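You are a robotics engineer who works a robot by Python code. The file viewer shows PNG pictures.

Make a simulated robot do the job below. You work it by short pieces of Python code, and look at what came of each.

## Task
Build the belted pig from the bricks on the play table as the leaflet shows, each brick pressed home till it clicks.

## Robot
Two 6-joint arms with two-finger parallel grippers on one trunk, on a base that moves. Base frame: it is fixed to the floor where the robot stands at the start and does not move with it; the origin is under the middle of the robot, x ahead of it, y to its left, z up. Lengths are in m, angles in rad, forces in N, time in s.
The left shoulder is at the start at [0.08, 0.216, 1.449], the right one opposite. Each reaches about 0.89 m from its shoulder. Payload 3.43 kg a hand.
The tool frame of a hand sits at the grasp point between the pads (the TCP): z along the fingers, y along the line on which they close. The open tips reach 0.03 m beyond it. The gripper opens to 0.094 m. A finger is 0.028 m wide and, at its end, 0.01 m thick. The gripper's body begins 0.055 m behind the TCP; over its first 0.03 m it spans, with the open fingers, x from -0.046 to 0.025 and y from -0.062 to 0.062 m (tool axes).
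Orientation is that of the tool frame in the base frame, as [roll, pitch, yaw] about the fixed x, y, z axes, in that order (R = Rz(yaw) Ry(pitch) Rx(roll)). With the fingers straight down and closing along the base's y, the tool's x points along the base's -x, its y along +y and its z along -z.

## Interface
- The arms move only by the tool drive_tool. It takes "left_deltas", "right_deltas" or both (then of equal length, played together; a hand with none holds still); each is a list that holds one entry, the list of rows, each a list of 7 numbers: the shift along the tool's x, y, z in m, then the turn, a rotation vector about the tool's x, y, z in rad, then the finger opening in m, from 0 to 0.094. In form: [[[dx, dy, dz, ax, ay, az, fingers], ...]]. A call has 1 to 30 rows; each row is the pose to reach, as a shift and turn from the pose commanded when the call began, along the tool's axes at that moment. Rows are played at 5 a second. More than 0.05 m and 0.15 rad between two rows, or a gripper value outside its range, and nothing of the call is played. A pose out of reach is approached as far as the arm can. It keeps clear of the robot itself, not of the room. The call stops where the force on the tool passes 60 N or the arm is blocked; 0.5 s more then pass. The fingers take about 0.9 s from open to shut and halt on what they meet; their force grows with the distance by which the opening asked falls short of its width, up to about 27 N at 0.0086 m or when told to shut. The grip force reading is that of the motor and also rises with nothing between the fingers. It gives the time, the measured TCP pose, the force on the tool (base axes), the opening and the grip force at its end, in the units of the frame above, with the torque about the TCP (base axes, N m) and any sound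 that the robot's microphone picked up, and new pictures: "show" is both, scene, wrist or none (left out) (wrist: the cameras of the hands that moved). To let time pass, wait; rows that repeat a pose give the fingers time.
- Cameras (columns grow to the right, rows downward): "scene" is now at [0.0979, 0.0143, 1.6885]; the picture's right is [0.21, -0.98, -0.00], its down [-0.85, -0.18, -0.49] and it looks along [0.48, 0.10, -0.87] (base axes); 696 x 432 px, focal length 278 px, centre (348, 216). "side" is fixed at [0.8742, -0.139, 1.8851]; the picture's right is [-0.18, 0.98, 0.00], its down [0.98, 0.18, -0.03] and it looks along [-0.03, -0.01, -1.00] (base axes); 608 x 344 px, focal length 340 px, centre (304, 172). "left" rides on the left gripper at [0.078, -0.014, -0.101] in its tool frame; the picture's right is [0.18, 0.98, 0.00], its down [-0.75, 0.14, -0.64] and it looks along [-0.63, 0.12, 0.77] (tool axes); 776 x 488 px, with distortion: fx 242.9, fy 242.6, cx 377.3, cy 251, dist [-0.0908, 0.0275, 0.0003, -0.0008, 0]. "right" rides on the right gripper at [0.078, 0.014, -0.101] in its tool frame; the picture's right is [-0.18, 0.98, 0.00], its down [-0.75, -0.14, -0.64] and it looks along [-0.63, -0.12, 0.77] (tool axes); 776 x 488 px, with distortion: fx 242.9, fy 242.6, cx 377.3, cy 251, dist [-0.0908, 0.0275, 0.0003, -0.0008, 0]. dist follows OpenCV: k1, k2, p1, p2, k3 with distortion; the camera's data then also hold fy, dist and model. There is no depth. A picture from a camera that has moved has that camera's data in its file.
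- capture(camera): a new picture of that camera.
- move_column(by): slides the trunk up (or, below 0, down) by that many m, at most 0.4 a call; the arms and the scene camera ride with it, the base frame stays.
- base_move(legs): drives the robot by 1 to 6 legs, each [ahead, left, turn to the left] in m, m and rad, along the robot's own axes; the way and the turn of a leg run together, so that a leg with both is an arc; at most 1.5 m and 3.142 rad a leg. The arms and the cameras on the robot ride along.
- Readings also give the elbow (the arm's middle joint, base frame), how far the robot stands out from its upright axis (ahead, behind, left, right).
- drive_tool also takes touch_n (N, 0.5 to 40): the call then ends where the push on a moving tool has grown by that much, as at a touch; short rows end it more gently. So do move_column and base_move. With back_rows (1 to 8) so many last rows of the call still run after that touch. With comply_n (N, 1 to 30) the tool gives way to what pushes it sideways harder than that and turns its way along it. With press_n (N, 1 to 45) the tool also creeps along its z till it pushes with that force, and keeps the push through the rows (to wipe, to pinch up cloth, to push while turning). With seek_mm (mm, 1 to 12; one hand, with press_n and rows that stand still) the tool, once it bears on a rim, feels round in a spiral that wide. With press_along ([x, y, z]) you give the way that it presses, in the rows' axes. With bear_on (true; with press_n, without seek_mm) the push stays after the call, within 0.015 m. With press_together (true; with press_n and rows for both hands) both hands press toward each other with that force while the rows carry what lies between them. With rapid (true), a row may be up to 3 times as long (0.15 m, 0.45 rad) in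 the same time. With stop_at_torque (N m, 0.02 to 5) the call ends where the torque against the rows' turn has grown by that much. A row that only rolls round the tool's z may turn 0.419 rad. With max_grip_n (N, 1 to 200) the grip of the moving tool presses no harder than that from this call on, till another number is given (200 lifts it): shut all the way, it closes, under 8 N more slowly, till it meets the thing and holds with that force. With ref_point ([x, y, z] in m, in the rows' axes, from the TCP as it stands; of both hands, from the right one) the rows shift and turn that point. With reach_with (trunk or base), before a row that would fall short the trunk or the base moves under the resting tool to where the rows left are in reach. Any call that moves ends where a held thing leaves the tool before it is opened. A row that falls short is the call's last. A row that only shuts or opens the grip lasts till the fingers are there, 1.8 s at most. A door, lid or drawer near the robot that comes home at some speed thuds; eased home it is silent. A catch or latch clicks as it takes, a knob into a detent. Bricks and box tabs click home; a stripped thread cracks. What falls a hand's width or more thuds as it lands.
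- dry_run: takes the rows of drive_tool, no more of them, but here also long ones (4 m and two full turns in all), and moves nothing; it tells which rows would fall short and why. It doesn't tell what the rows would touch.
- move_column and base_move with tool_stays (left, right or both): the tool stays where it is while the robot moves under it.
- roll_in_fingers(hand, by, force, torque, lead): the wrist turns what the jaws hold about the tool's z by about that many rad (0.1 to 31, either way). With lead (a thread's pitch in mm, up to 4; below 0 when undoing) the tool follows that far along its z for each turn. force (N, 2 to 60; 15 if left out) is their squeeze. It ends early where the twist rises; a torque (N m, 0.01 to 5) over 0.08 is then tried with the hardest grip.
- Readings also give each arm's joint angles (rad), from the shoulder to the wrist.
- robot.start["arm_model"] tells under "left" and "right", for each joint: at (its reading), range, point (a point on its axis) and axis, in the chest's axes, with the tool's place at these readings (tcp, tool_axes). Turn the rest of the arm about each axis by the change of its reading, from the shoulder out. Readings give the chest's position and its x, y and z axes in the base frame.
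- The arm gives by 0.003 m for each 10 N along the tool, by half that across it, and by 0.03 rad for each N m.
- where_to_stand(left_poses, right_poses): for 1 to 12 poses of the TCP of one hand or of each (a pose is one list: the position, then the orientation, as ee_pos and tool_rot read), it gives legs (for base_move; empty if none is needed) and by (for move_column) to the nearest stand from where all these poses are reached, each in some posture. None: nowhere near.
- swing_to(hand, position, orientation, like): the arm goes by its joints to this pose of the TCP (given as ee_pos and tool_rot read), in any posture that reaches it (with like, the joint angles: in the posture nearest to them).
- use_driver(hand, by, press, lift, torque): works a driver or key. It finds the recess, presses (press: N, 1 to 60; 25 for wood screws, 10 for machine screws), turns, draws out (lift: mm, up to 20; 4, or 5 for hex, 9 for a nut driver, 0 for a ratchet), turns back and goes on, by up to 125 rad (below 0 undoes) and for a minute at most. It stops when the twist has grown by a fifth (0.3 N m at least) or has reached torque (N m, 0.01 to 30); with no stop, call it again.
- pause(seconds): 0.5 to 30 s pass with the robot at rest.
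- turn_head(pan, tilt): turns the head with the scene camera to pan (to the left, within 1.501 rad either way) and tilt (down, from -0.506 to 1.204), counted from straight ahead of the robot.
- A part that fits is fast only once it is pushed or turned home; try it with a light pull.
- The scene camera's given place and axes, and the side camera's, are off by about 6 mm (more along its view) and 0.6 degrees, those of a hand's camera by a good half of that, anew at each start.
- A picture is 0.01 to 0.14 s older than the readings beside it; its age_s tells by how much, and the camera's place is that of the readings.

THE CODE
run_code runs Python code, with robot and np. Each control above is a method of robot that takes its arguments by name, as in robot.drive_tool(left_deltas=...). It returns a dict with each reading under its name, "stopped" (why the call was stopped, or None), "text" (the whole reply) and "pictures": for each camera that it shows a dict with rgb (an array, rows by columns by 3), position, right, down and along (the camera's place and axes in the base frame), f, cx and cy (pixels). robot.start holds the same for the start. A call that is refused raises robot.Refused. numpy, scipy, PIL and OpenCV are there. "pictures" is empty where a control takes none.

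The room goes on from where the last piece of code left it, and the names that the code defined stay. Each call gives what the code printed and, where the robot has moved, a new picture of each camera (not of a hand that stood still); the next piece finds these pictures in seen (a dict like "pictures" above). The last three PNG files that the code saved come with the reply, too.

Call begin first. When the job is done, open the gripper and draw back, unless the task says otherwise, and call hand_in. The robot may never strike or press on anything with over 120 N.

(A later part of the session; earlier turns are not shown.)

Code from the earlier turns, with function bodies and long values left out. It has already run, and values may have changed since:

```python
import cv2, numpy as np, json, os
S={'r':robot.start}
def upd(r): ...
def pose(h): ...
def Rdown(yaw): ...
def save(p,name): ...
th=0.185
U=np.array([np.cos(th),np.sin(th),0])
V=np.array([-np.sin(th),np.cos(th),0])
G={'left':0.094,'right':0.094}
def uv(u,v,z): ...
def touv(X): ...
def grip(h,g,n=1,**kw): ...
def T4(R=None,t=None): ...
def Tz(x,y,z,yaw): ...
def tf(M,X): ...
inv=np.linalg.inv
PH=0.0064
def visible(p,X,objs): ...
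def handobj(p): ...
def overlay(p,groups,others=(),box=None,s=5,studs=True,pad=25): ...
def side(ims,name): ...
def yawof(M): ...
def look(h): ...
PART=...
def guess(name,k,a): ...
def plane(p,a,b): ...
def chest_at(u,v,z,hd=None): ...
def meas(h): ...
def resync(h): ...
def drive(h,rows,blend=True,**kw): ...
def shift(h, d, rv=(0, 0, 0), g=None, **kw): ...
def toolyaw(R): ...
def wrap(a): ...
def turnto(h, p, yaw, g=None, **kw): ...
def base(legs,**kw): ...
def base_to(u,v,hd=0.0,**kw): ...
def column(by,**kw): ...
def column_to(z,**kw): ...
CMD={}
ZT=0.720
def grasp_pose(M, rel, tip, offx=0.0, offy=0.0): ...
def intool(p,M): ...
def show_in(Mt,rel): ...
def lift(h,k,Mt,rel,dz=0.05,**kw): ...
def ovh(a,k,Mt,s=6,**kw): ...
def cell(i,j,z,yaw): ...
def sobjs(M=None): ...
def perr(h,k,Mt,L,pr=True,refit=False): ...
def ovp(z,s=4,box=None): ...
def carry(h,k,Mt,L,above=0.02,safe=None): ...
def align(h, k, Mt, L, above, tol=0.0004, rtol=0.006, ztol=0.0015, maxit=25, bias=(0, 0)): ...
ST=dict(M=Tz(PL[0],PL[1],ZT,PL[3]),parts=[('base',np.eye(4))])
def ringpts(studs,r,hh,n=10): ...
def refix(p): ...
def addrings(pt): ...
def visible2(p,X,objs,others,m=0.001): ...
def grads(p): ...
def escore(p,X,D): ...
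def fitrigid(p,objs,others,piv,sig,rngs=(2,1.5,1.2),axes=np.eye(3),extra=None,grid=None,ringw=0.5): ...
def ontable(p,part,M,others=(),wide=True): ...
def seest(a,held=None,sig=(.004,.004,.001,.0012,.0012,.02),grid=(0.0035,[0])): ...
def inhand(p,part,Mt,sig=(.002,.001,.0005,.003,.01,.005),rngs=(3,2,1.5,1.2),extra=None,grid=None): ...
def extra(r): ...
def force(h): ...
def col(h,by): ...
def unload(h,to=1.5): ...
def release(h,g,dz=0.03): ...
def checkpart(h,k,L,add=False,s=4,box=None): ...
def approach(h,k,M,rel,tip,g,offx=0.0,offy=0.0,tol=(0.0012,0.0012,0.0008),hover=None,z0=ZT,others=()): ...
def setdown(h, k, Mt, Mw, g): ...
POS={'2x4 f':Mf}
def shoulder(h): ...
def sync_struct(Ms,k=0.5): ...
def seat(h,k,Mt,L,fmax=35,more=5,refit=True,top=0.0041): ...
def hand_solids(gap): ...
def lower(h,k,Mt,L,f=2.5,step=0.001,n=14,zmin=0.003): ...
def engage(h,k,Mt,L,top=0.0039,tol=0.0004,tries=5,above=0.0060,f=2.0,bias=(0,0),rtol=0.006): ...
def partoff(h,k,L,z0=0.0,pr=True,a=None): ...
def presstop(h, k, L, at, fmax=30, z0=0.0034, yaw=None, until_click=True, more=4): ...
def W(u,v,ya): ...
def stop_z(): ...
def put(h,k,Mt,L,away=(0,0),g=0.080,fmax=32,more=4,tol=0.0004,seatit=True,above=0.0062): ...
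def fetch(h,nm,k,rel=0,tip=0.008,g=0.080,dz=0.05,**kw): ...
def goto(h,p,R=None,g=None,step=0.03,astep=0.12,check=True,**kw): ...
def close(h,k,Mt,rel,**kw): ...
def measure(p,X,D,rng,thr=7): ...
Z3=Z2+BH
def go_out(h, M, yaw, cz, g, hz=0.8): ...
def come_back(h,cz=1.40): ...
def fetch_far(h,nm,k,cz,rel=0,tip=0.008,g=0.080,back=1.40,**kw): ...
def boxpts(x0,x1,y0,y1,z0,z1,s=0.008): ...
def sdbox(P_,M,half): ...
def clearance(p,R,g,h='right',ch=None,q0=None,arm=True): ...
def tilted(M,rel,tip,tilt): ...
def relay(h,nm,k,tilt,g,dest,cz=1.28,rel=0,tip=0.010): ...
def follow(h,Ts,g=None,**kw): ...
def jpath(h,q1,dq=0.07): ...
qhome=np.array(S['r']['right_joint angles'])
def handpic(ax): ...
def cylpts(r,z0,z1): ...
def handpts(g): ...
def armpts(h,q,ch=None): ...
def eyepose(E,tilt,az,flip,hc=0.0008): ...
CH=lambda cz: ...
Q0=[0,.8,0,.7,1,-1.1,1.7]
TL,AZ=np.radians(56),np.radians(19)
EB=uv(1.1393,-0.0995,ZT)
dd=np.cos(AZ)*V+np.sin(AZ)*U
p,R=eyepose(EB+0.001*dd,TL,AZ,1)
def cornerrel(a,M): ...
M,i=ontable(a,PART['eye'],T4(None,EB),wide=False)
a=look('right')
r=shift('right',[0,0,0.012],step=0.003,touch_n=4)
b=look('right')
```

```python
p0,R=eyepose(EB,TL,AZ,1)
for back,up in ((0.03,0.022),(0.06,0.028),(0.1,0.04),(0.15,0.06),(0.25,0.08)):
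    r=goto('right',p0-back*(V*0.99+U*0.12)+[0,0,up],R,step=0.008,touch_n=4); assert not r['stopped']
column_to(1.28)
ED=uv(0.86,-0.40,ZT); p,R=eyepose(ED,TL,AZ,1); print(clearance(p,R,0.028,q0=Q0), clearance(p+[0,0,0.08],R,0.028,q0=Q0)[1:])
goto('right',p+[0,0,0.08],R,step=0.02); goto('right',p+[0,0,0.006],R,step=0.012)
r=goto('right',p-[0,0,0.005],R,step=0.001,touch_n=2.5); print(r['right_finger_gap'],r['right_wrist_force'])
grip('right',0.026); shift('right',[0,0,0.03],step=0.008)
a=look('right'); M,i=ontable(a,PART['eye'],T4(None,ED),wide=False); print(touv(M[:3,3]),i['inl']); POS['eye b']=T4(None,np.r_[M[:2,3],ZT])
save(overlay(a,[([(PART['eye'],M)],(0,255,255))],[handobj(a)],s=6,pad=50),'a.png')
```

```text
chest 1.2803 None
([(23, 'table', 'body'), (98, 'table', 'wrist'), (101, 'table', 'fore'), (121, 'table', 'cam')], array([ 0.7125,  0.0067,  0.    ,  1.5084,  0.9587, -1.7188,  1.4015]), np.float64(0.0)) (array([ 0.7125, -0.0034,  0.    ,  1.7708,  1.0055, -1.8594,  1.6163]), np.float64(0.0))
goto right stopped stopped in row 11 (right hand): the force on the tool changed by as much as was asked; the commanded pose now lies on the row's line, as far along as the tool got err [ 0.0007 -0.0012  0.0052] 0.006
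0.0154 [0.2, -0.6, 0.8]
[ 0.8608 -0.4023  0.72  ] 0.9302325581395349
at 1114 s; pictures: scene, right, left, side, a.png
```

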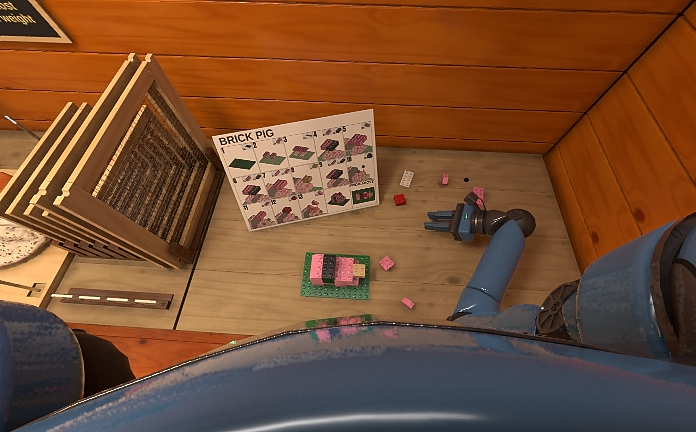

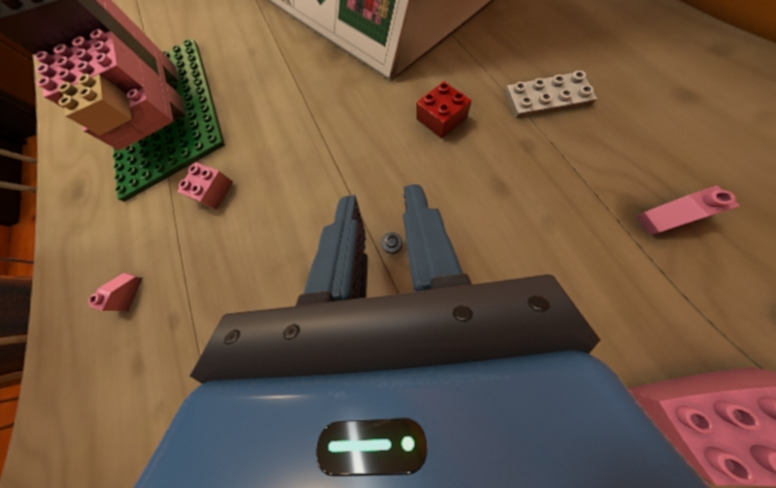

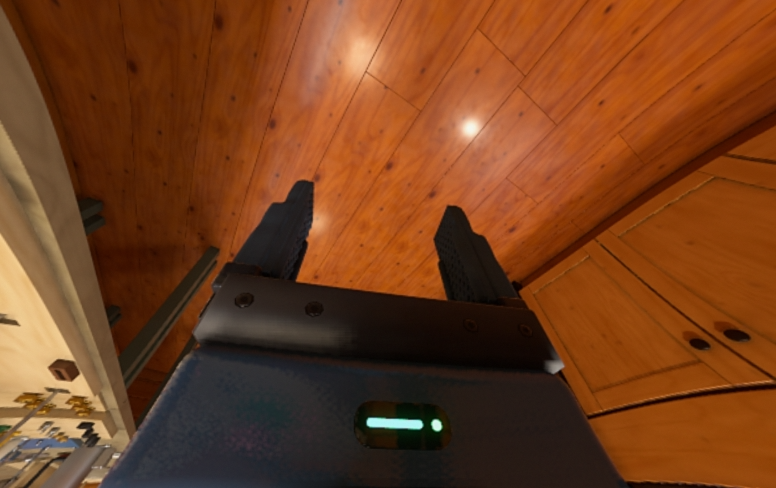

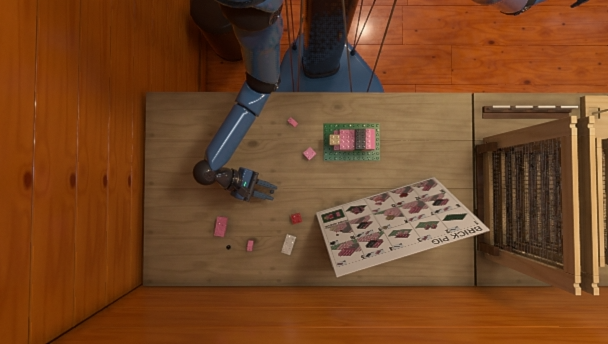

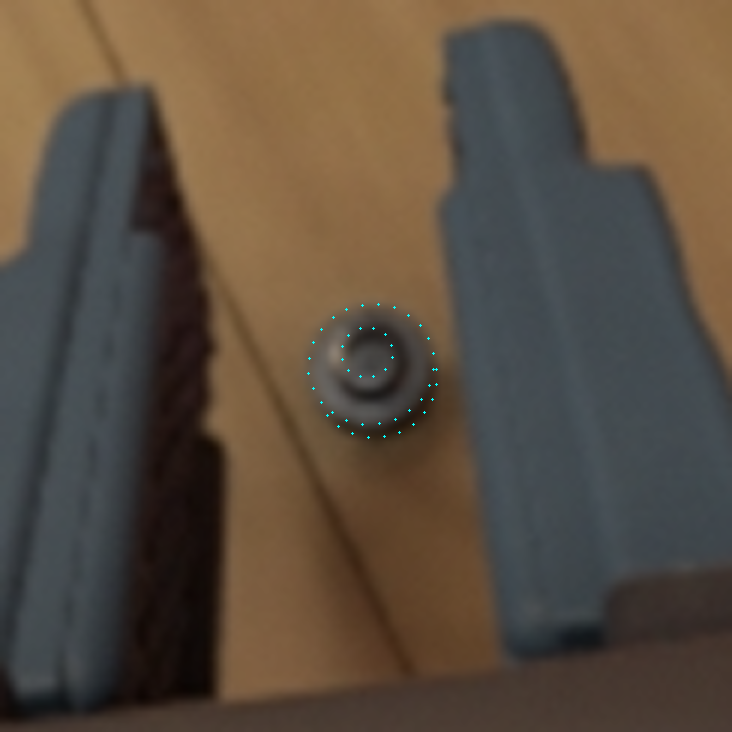

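```python
import inspect
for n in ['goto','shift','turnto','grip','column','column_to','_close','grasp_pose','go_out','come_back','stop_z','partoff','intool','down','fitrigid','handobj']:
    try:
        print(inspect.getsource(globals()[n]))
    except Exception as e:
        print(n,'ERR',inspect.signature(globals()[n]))
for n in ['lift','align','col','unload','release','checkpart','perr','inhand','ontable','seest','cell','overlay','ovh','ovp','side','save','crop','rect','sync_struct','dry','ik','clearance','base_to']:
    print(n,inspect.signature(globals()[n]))
print(CMD['right'], G, S['r']['chest position'], touv(CMD['right'][:3,3]))
print({k:(v.keys() if hasattr(v,'keys') else v) for k,v in PART.items()}['eye'])
print(len(ST['parts']), ST.keys())
```

```text
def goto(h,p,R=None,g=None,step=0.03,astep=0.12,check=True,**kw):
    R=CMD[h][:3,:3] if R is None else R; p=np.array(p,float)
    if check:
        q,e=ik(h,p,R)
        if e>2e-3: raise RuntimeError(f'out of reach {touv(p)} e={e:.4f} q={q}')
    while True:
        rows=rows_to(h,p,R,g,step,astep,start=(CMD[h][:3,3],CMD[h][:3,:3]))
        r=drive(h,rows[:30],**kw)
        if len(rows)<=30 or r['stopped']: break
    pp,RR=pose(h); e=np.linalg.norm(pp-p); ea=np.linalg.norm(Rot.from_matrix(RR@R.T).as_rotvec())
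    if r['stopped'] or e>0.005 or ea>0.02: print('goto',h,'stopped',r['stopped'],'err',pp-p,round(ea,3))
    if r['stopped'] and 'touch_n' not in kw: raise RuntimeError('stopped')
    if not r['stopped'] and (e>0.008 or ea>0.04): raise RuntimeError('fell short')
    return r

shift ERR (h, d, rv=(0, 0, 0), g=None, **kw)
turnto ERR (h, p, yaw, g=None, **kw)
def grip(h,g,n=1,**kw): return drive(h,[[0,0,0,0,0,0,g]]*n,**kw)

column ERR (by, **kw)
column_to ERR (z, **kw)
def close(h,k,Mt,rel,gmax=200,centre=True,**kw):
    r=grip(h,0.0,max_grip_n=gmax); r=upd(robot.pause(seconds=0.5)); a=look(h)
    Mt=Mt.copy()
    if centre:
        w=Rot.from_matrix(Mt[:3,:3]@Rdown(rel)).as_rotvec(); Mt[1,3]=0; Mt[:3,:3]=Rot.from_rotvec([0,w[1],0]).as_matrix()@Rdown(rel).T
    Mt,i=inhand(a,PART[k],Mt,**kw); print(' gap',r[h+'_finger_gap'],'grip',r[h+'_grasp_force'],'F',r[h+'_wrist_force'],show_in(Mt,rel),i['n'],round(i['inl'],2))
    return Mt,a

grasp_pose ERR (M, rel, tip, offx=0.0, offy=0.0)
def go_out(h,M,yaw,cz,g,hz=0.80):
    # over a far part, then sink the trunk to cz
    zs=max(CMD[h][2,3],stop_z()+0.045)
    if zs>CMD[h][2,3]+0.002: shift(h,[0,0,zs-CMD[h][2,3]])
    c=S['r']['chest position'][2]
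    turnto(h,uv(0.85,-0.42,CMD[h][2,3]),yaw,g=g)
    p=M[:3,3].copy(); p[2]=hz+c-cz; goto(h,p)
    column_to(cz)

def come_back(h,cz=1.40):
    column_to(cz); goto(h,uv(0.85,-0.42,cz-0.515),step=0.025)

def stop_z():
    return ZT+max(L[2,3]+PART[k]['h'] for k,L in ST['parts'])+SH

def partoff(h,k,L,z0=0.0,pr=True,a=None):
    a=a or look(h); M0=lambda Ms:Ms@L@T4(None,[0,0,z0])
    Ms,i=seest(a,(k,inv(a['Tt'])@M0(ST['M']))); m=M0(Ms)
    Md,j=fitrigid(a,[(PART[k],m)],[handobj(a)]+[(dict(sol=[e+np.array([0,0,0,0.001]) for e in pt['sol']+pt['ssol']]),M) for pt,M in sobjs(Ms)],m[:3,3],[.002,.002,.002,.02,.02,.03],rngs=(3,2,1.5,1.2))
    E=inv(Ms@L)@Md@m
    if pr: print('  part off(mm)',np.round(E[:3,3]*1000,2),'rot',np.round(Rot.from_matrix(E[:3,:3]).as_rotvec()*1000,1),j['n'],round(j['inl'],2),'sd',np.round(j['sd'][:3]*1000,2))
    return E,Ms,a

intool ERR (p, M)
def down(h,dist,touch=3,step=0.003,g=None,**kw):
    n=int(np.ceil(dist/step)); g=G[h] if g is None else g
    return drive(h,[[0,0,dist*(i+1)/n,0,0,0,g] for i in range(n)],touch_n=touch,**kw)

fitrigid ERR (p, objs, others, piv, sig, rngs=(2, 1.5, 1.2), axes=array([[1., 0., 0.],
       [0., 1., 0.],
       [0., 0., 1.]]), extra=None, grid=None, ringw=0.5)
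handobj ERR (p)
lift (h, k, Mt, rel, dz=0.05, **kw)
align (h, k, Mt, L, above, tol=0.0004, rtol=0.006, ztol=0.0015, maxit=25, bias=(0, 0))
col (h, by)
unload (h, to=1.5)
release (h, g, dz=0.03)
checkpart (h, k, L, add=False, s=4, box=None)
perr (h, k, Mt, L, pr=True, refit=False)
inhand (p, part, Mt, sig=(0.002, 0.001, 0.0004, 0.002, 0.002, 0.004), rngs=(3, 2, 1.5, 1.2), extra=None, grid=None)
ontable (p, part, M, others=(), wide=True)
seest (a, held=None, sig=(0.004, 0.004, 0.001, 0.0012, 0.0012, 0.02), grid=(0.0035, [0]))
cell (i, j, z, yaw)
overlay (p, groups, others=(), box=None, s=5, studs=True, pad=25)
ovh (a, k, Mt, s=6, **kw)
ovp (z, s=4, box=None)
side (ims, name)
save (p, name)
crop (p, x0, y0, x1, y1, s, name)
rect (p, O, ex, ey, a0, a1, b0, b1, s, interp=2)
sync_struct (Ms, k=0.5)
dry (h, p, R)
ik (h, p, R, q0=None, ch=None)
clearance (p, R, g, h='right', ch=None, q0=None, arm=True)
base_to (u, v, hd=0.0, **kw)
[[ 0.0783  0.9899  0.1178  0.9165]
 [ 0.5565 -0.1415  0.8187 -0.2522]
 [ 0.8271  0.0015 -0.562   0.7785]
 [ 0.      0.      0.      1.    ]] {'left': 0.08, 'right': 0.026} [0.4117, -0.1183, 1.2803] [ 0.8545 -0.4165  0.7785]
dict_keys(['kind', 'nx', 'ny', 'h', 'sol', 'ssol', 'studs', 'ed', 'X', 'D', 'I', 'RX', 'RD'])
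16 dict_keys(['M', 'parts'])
at 1114 s; pictures: none, as the robot has not moved
```

```python
h='right'
shift(h,[0,0,0.03],step=0.015)
column_to(1.39)
Ts=jpath(h,np.array(qhome))
for T_ in Ts[::3]+[Ts[-1]]:
    print(np.round(touv(T_[:3,3]),3),np.round(T_[:3,2],2), np.round(clearance(T_[:3,3],T_[:3,:3],0.026,arm=False),3) if False else '')
print(S['r'][h+'_joint angles'])
```

```text
chest 1.3906 None
[ 0.852 -0.418  0.916] [ 0.11  0.8  -0.59] 
[ 0.85  -0.421  0.907] [ 0.08  0.75 -0.66] 
[ 0.847 -0.425  0.9  ] [ 0.06  0.68 -0.73] 
[ 0.845 -0.431  0.894] [ 0.04  0.61 -0.79] 
[ 0.843 -0.437  0.89 ] [ 0.03  0.54 -0.84] 
[ 0.841 -0.444  0.887] [ 0.02  0.46 -0.89] 
[ 0.839 -0.453  0.885] [ 0.01  0.38 -0.93] 
[ 0.837 -0.461  0.885] [-0.    0.29 -0.96] 
[ 0.835 -0.47   0.887] [-0.    0.2  -0.98] 
[ 0.834 -0.479  0.891] [-0.01  0.12 -0.99] 
[ 0.833 -0.489  0.896] [-0.    0.03 -1.  ] 
[ 0.832 -0.492  0.898] [-0. -0. -1.] 
[0.716, -0.007, 0.0, 1.712, 0.988, -1.831, 1.557]
at 1117 s; pictures: scene, right, left, side
```

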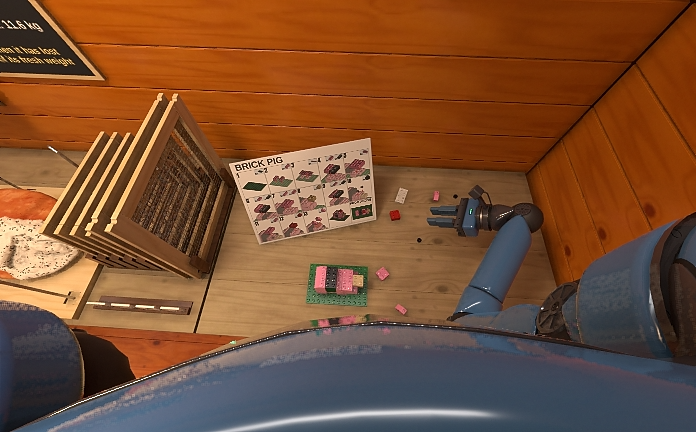

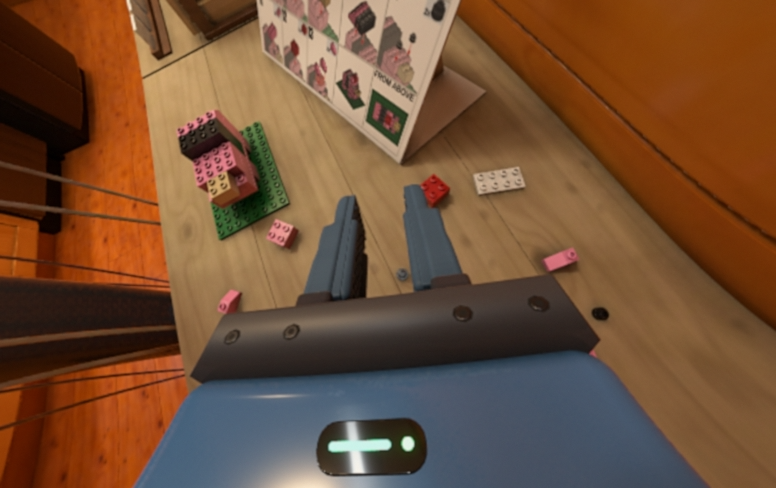

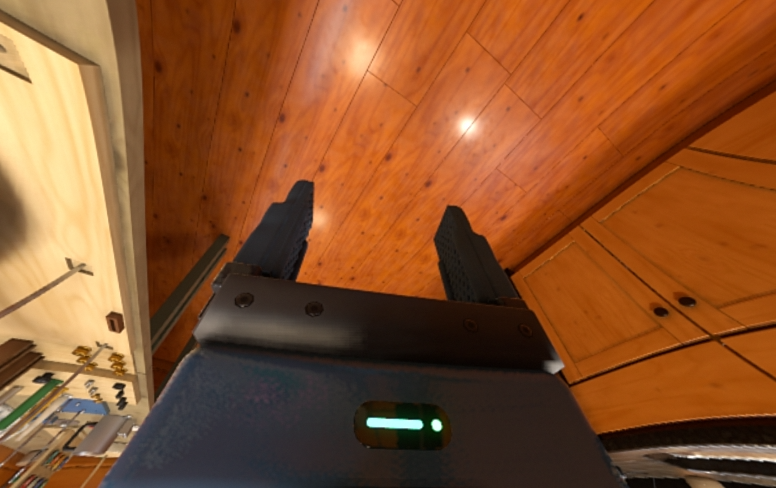

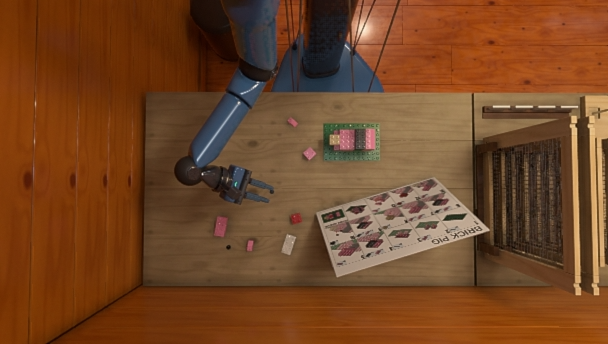

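```python
follow(h,Ts,g=0.03)
print(S['r'][h+'_joint angles'], toolyaw(CMD[h][:3,:3])-th)
goto(h,uv(0.85,-0.42,0.89),Rdown(th),g=0.03)
print(S['r'][h+'_joint angles'])
print({k:(np.round(touv(v[:3,3]),4),round(yawof(v)-th,3)) for k,v in POS.items() if k in ('eye a','eye b','2x4 d','red','1x2 a','1x2 b')})
print(PART['eye']['h'],PART['eye']['studs'],PART['eye']['kind'], len(PART['eye']['X']))
import glob,os
print(sorted(glob.glob('*.png'),key=os.path.getmtime))
print(os.getcwd())
```

```text
[0.457, 0.003, 0.0, 1.922, 0.002, -1.925, -0.29] -0.0027476767606593178
[0.241, 0.009, 0.0, 1.89, -0.002, -1.897, -0.079]
{'1x2 b': (array([ 1.0392, -0.4722,  0.72  ]), -3.248), 'eye a': (array([ 1.046 , -0.5474,  0.72  ]), -0.113), 'red': (array([ 0.9505, -0.3162,  0.72  ]), 0.261), '2x4 d': (array([ 0.977, -0.572,  0.72 ]), 1.42), '1x2 a': (array([ 0.623, -0.331,  0.72 ]), 0.9), 'eye b': (array([ 0.8608, -0.4023,  0.72  ]), -0.185)}
0.0064 [[0.     0.     0.0064]] round 48
['c.png', 'b.png', 'a.png']
/workdir/runs/start0
at 1125 s; pictures: scene, right, side
```

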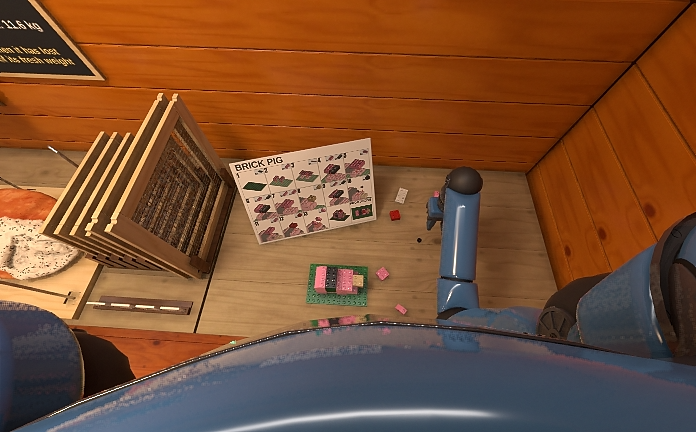

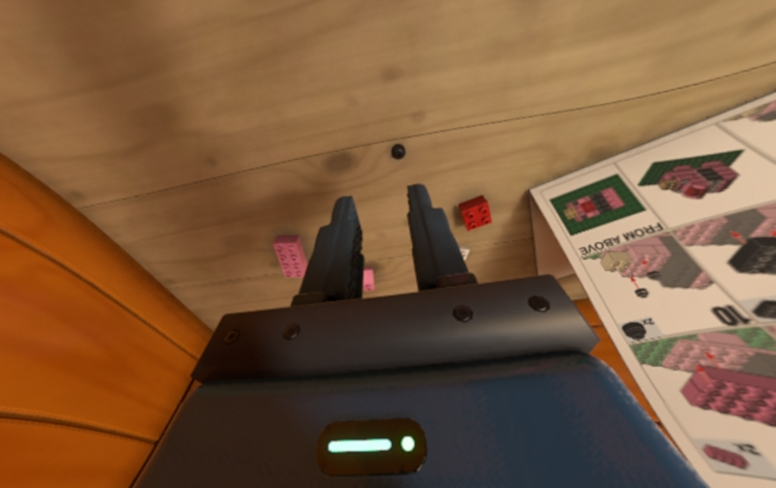

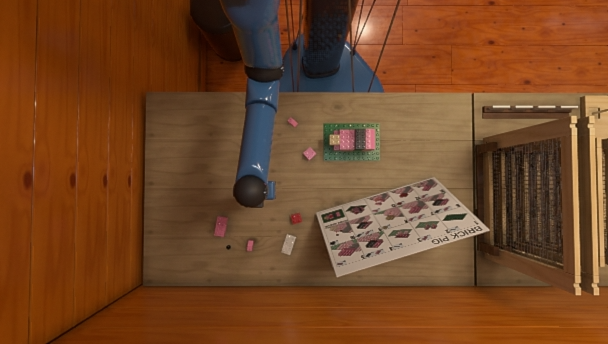

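```python
def eyefit(a,M,sig=0.005,grid=(0.0028,[0])):
    M=M.copy(); M[2,3]=ZT
    Md,i=fitrigid(a,[(PART['eye'],M)],[handobj(a)],M[:3,3],[sig,sig,.0008,1e-4,1e-4,1e-4],rngs=(3,2,1.5,1.2),grid=grid)
    return Md@M,i
def eye_hover(h,nm,yaw,offx=0.008,g=0.034):
    M=POS[nm]; M=Tz(M[0,3],M[1,3],ZT,yaw); p,R=grasp_pose(M,0,0.0085,offx,0)
    turnto(h,[p[0],p[1],CMD[h][2,3]],toolyaw(R),g=g); goto(h,p+[0,0,0.025],R)
    a=look(h); M,i=eyefit(a,M,0.008); print(touv(M[:3,3]),i['n'],i['nv'],round(i['inl'],2),show_in(intool(a,M),0))
    POS[nm]=Tz(M[0,3],M[1,3],ZT,yaw); return a,M
column_to(1.33)
a,M=eye_hover(h,'eye b',th+np.pi/2)
save(overlay(a,[([(PART['eye'],M)],(0,255,255))],[handobj(a)],s=8),'a.png')
```

```text
chest 1.3313 None
[ 0.8614 -0.4034  0.72  ] 44 45 0.77 in tool: xyz=[ 7.07  1.26 63.85] rot(mrad)=[ 2.4 -3.2 -0.5]
at 1131 s; pictures: scene, right, left, side, a.png
```

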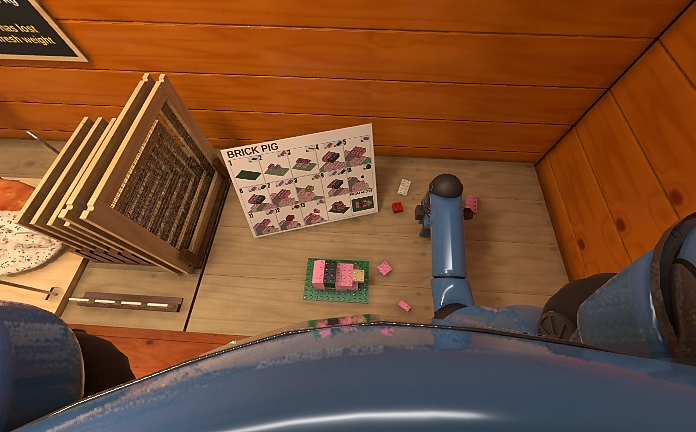

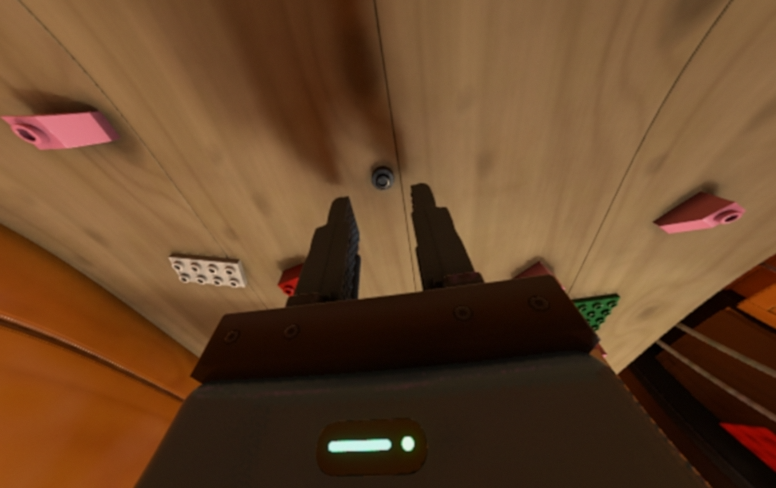

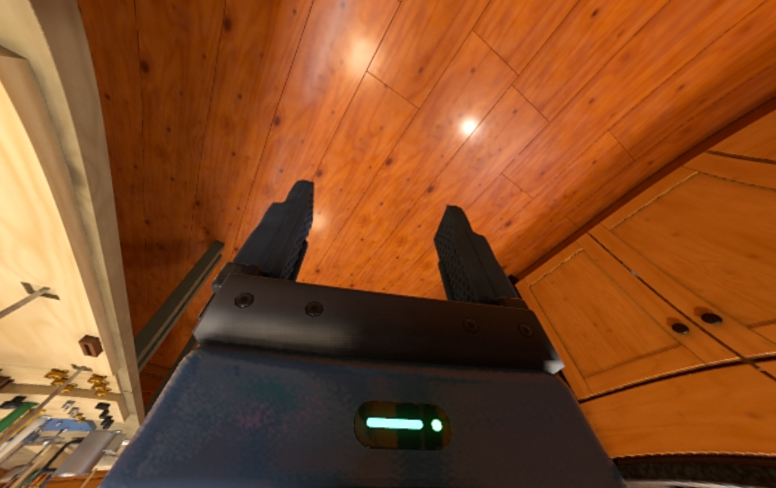

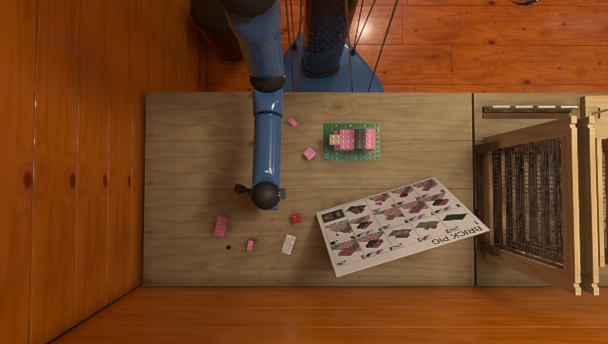

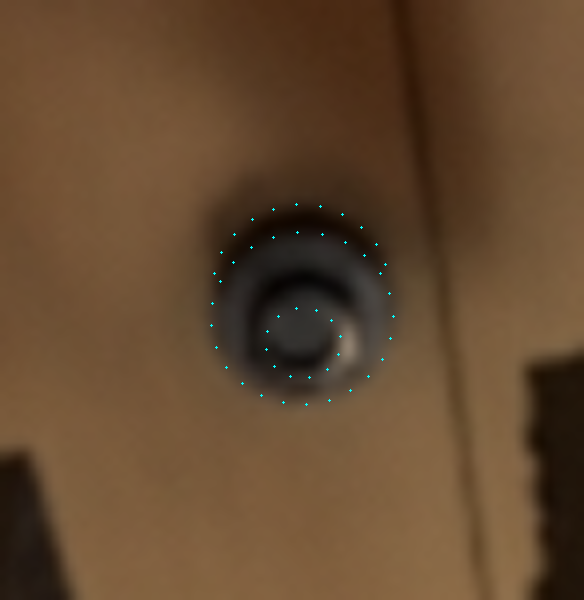

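```python
def eye_down(h,nm,offx=0.008,tip=0.0088):
    M=POS[nm]; yaw=yawof(M); p,R=grasp_pose(M,0,tip,offx,0)
    r=goto(h,p,R,step=0.008,touch_n=5); assert not r['stopped']
    for it in range(8):
        a=look(h); M,i=eyefit(a,M,0.004); Mt=intool(a,M); e=Mt[:3,3]-[offx,0,0.03+tip]; print('  ',show_in(Mt,0),i['n'],round(i['inl'],2))
        if np.all(np.abs(e)<[0.001,0.0006,0.0007]): break
        if np.all(np.abs(e[:2])<[0.001,0.0006]): column(-e[2],touch_n=5); continue
        w=a['Rt']@e*(0.7 if it<2 else 0.5)
        if np.linalg.norm(w)<0.0017: shift(h,[0,0,0.003]); w=w-[0,0,0.003]
        shift(h,w,step=0.008,touch_n=5)
    POS[nm]=Tz(M[0,3],M[1,3],ZT,yaw); return a,Mt
a,Mt=eye_down(h,'eye b')
im1=ovh(a,'eye',Mt,s=8)
r=grip(h,0.0125,n=2); print(r[h+'_finger_gap'],r[h+'_wrist_force'])
a=look(h); im2=ovh(a,'eye',Mt,s=8)
side([im1,im2],'a.png')
```

```text
in tool: xyz=[ 6.97  1.19 38.24] rot(mrad)=[ 3.6 -2.2 -1.8] 41 0.85
   in tool: xyz=[ 6.74  0.22 39.57] rot(mrad)=[ 3.2 -3.2 -0.5] 42 0.81
   in tool: xyz=[ 8.07 -0.74 38.94] rot(mrad)=[ 0.6 -2.4 -0.9] 41 0.83
   in tool: xyz=[ 8.66  0.57 37.58] rot(mrad)=[ 0.9 -2.8 -1.3] 43 0.84
   in tool: xyz=[ 8.59  0.39 38.82] rot(mrad)=[ 2.5 -4.1 -0.9] 38 0.84
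0.0124 [-0.4, -0.2, 1.1]
at 1138 s; pictures: scene, right, side, a.png
```

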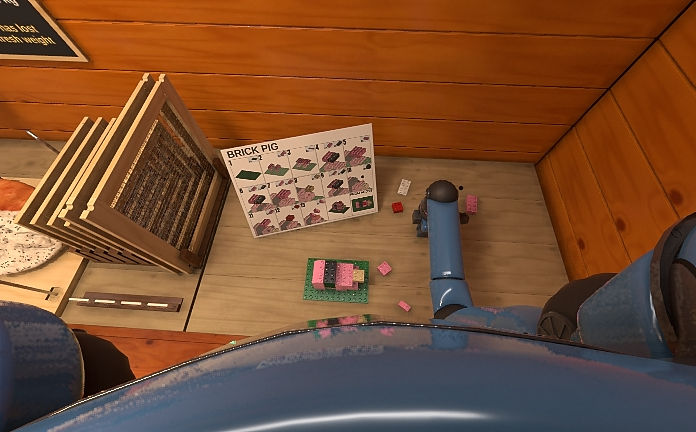

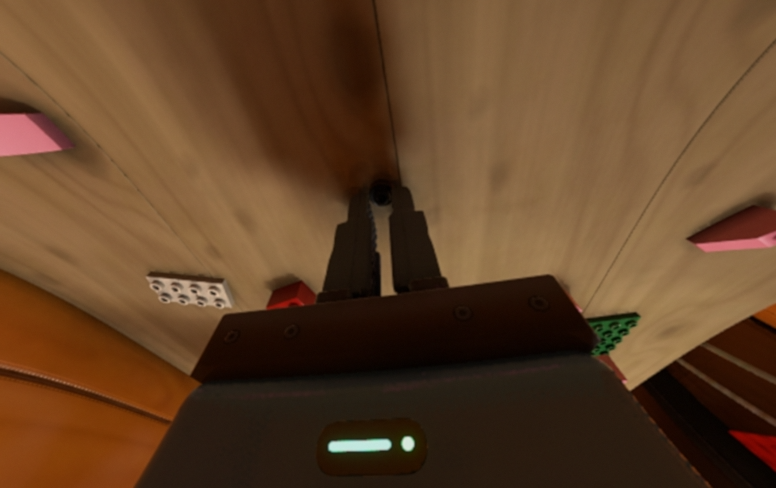

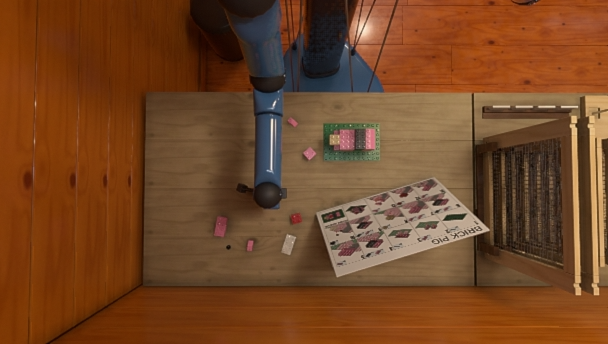

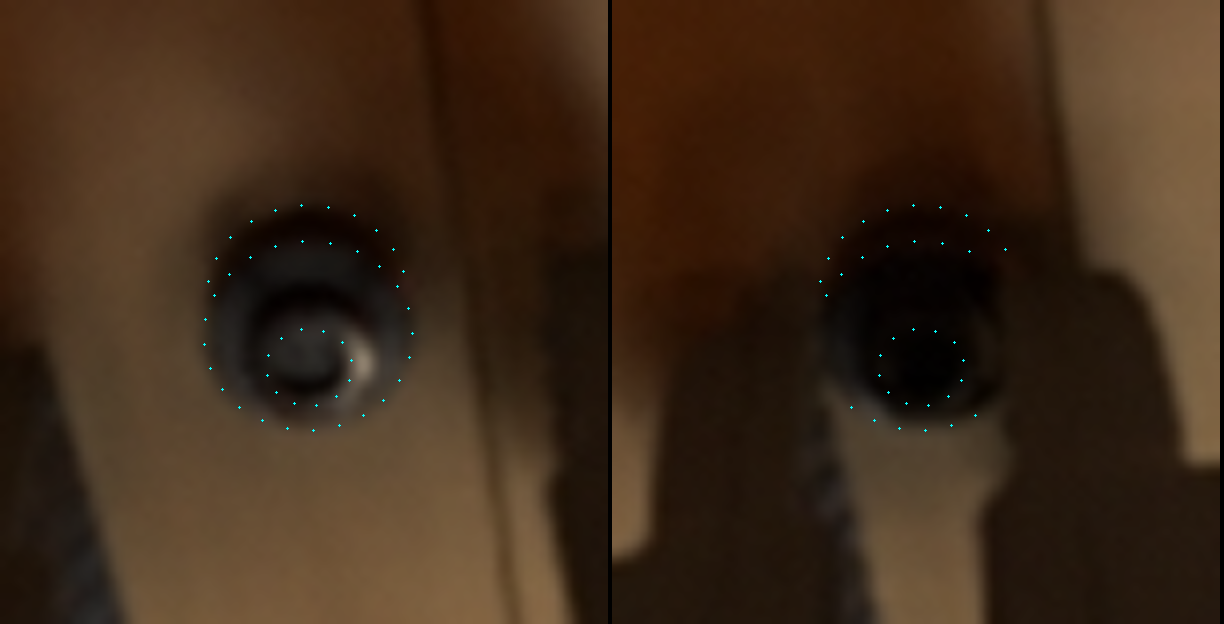

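```python
def eye_grip(h,Mt):
    for n in range(8):
        F,hd=col(h,-0.0006); print(' F',F,end='')
        if F[2]>1.2: break
    print(' tcp z',S['r'][h+'_ee_pos'][2]-ZT-0.03)
    if F[2]>2.5: col(h,0.0003)
    r=grip(h,0.0,max_grip_n=18); r=upd(robot.pause(seconds=0.6)); print(' gap',r[h+'_finger_gap'],r[h+'_grasp_force'],r[h+'_wrist_force'])
    assert 0.006<r[h+'_finger_gap']<0.011
    column(0.02)
    a=look(h); Mt=Mt.copy(); Mt[1,3]=0; Mt[2,3]=0.03+PH+0.0002; Mt[:3,:3]=Rdown(0).T
    M2,i=inhand(a,PART['eye'],Mt,sig=(0.002,0.0003,0.0003,1e-4,1e-4,1e-4)); print(show_in(M2,0),i['n'],round(i['inl'],2),i['sd'][:3]*1000,'gap',S['r'][h+'_finger_gap'])
    return M2,a
Mt,a=eye_grip(h,Mt)
a2=dict(a); a2['rgb']=(255*(a['rgb']/255.)**0.55).astype(np.uint8)
side([ovh(a2,'eye',Mt,s=8)],'a.png')
```

```text
F [ 0.22 -0.01  0.01] F [ 0.25 -0.01  0.14] F [-0.35 -0.5  -0.32] F [-0.18 -0.2  -0.02] F [-0.42  0.27  1.76] tcp z 0.006200000000000011
 gap 0.0085 15.5 [-0.7, 0.0, 3.4]
in tool: xyz=[ 8.43 -0.02 36.61] rot(mrad)=[-0. -0.  0.] 17 0.82 [0.2913 0.2542 0.2977] gap 0.0085
at 1146 s; pictures: scene, right, left, side, a.png
```

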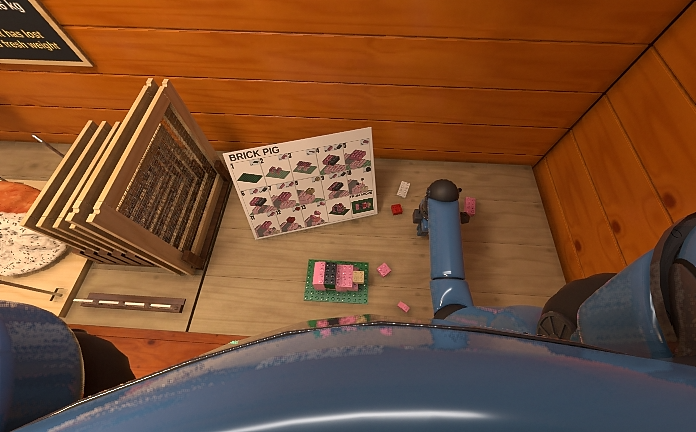

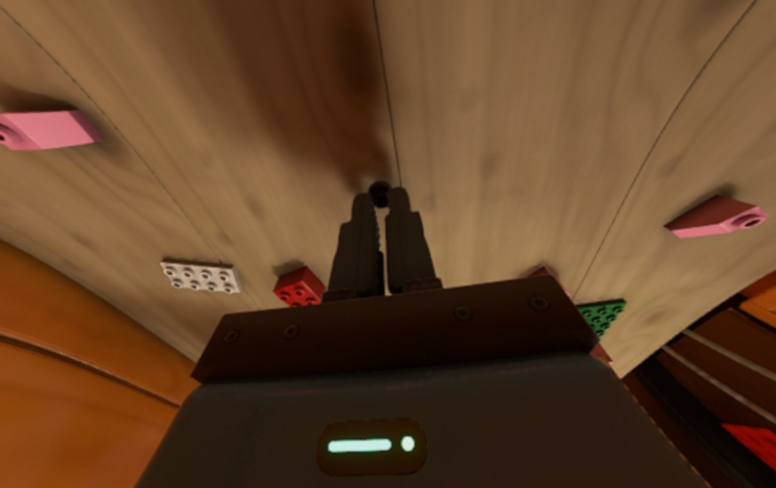

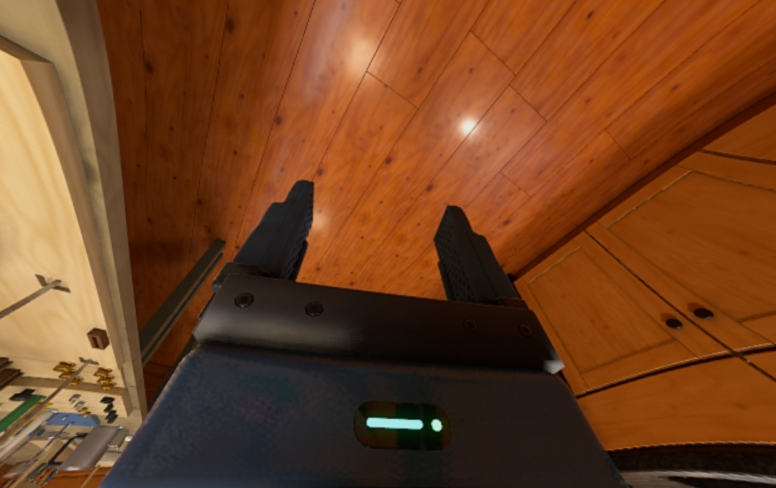

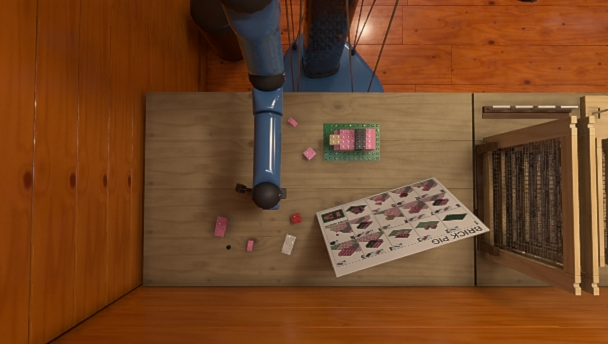

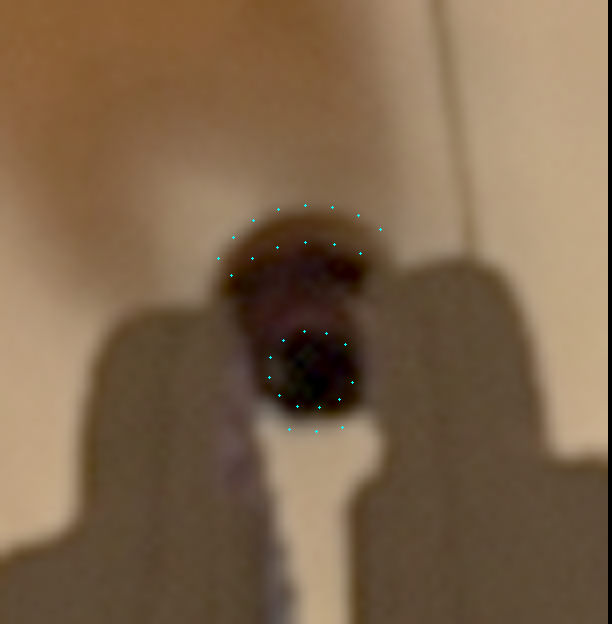

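```python
def carry(h,k,Mt,L,away=(0,0),above=0.0060):
    Rs=ST['M'][:3,:3]; aw=Rs@np.array([away[0],away[1],0.]); zc=stop_z()+0.012
    Tt=ST['M']@L@inv(Mt); yaw=toolyaw(Tt[:3,:3]); ab=zc-(ST['M']@L)[2,3]; ph=Tt[:3,3]+[0,0,ab]+aw*0.002
    need=ph[2]+0.51
    if S['r']['chest position'][2]<need: column_to(need+0.005)
    if CMD[h][2,3]<ph[2]: shift(h,[0,0,ph[2]-CMD[h][2,3]])
    turnto(h,ph,yaw,step=0.025)
    z=perr(h,k,Mt,L); sync_struct(z['Ms'],0.7); assert np.abs(z['e'][:2]).max()<0.007 and z['i']['inl']>0.6
    if np.abs(z['w']).max()>0.005: shift(h,[0,0,0.002],-z['ww'])
    Tt=ST['M']@L@inv(Mt); p=CMD[h][:3,3].copy(); p[:2]=Tt[:2,3]+aw[:2]*0.002; goto(h,p)
    p[2]=Tt[2,3]+above+0.0025; r=goto(h,p,step=0.008,touch_n=4)
    if r['stopped']: raise RuntimeError('touched on the way down')
    return perr(h,k,Mt,L)
L=cell(8,5,Z3,np.pi/2)
z=carry(h,'eye',Mt,L)
z=align(h,'eye',Mt,L,0.0060,tol=0.0004,rtol=0.012,ztol=0.0012)
save(ovp(z,s=6),'a.png')
```

```text
chest 1.3785 None
  off(mm, part axes)=[ 0.63 -1.12 32.75] rot(mrad)=[ 3.9 -0.4 -3.7] n=1008 inl=0.82 sd=[0.08 0.09 0.18] F=[-0.5, 0.1, 1.2]
  off(mm, part axes)=[-0.75 -0.21  8.48] rot(mrad)=[ 2.   0.3 -4. ] n=931 inl=0.81 sd=[0.07 0.08 0.18] F=[0.1, -0.4, 0.3]
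  off(mm, part axes)=[-0.75 -0.23  8.52] rot(mrad)=[ 2.   0.3 -4.1] n=929 inl=0.82 sd=[0.07 0.08 0.18] F=[0.1, -0.4, 0.3]
  off(mm, part axes)=[ 0.59 -0.35  5.93] rot(mrad)=[ 3.   1.2 -4.2] n=924 inl=0.81 sd=[0.07 0.08 0.17] F=[-1.1, -0.2, 0.1]
  off(mm, part axes)=[-0.1   0.61  5.93] rot(mrad)=[ 3.1 -0.  -4.3] n=932 inl=0.82 sd=[0.07 0.08 0.18] F=[0.0, -0.6, 0.4]
  off(mm, part axes)=[-0.79  0.32  6.6 ] rot(mrad)=[ 4.5  0.4 -4.2] n=917 inl=0.83 sd=[0.07 0.08 0.18] F=[0.4, 0.3, 0.0]
  off(mm, part axes)=[ 0.24 -0.57  5.98] rot(mrad)=[ 3.6  1.1 -4.4] n=921 inl=0.84 sd=[0.07 0.08 0.18] F=[0.3, -0.4, -0.2]
  off(mm, part axes)=[0.64 0.35 5.64] rot(mrad)=[ 3.3  1.7 -4.3] n=926 inl=0.82 sd=[0.07 0.08 0.18] F=[0.4, -0.7, -0.1]
  off(mm, part axes)=[ 0.35 -0.46  5.43] rot(mrad)=[ 3.7  2.1 -4.3] n=931 inl=0.85 sd=[0.07 0.08 0.17] F=[-0.6, 0.1, -0.4]
  off(mm, part axes)=[-0.32 -0.49  5.81] rot(mrad)=[ 2.9  0.  -4.3] n=936 inl=0.83 sd=[0.07 0.08 0.17] F=[0.2, 0.4, 0.7]
  off(mm, part axes)=[0.37 0.5  5.52] rot(mrad)=[ 1.8  1.8 -4.1] n=932 inl=0.83 sd=[0.07 0.08 0.18] F=[0.6, 0.1, 0.4]
  off(mm, part axes)=[-0.42 -0.26  5.44] rot(mrad)=[ 3.   1.  -4.1] n=929 inl=0.82 sd=[0.07 0.08 0.17] F=[-0.3, 0.0, 0.3]
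  off(mm, part axes)=[-0.07 -0.23  6.43] rot(mrad)=[ 3.2 -0.2 -4.2] n=933 inl=0.82 sd=[0.07 0.08 0.18] F=[-0.6, -0.2, 0.3]
at 1164 s; pictures: scene, right, left, side, a.png
```

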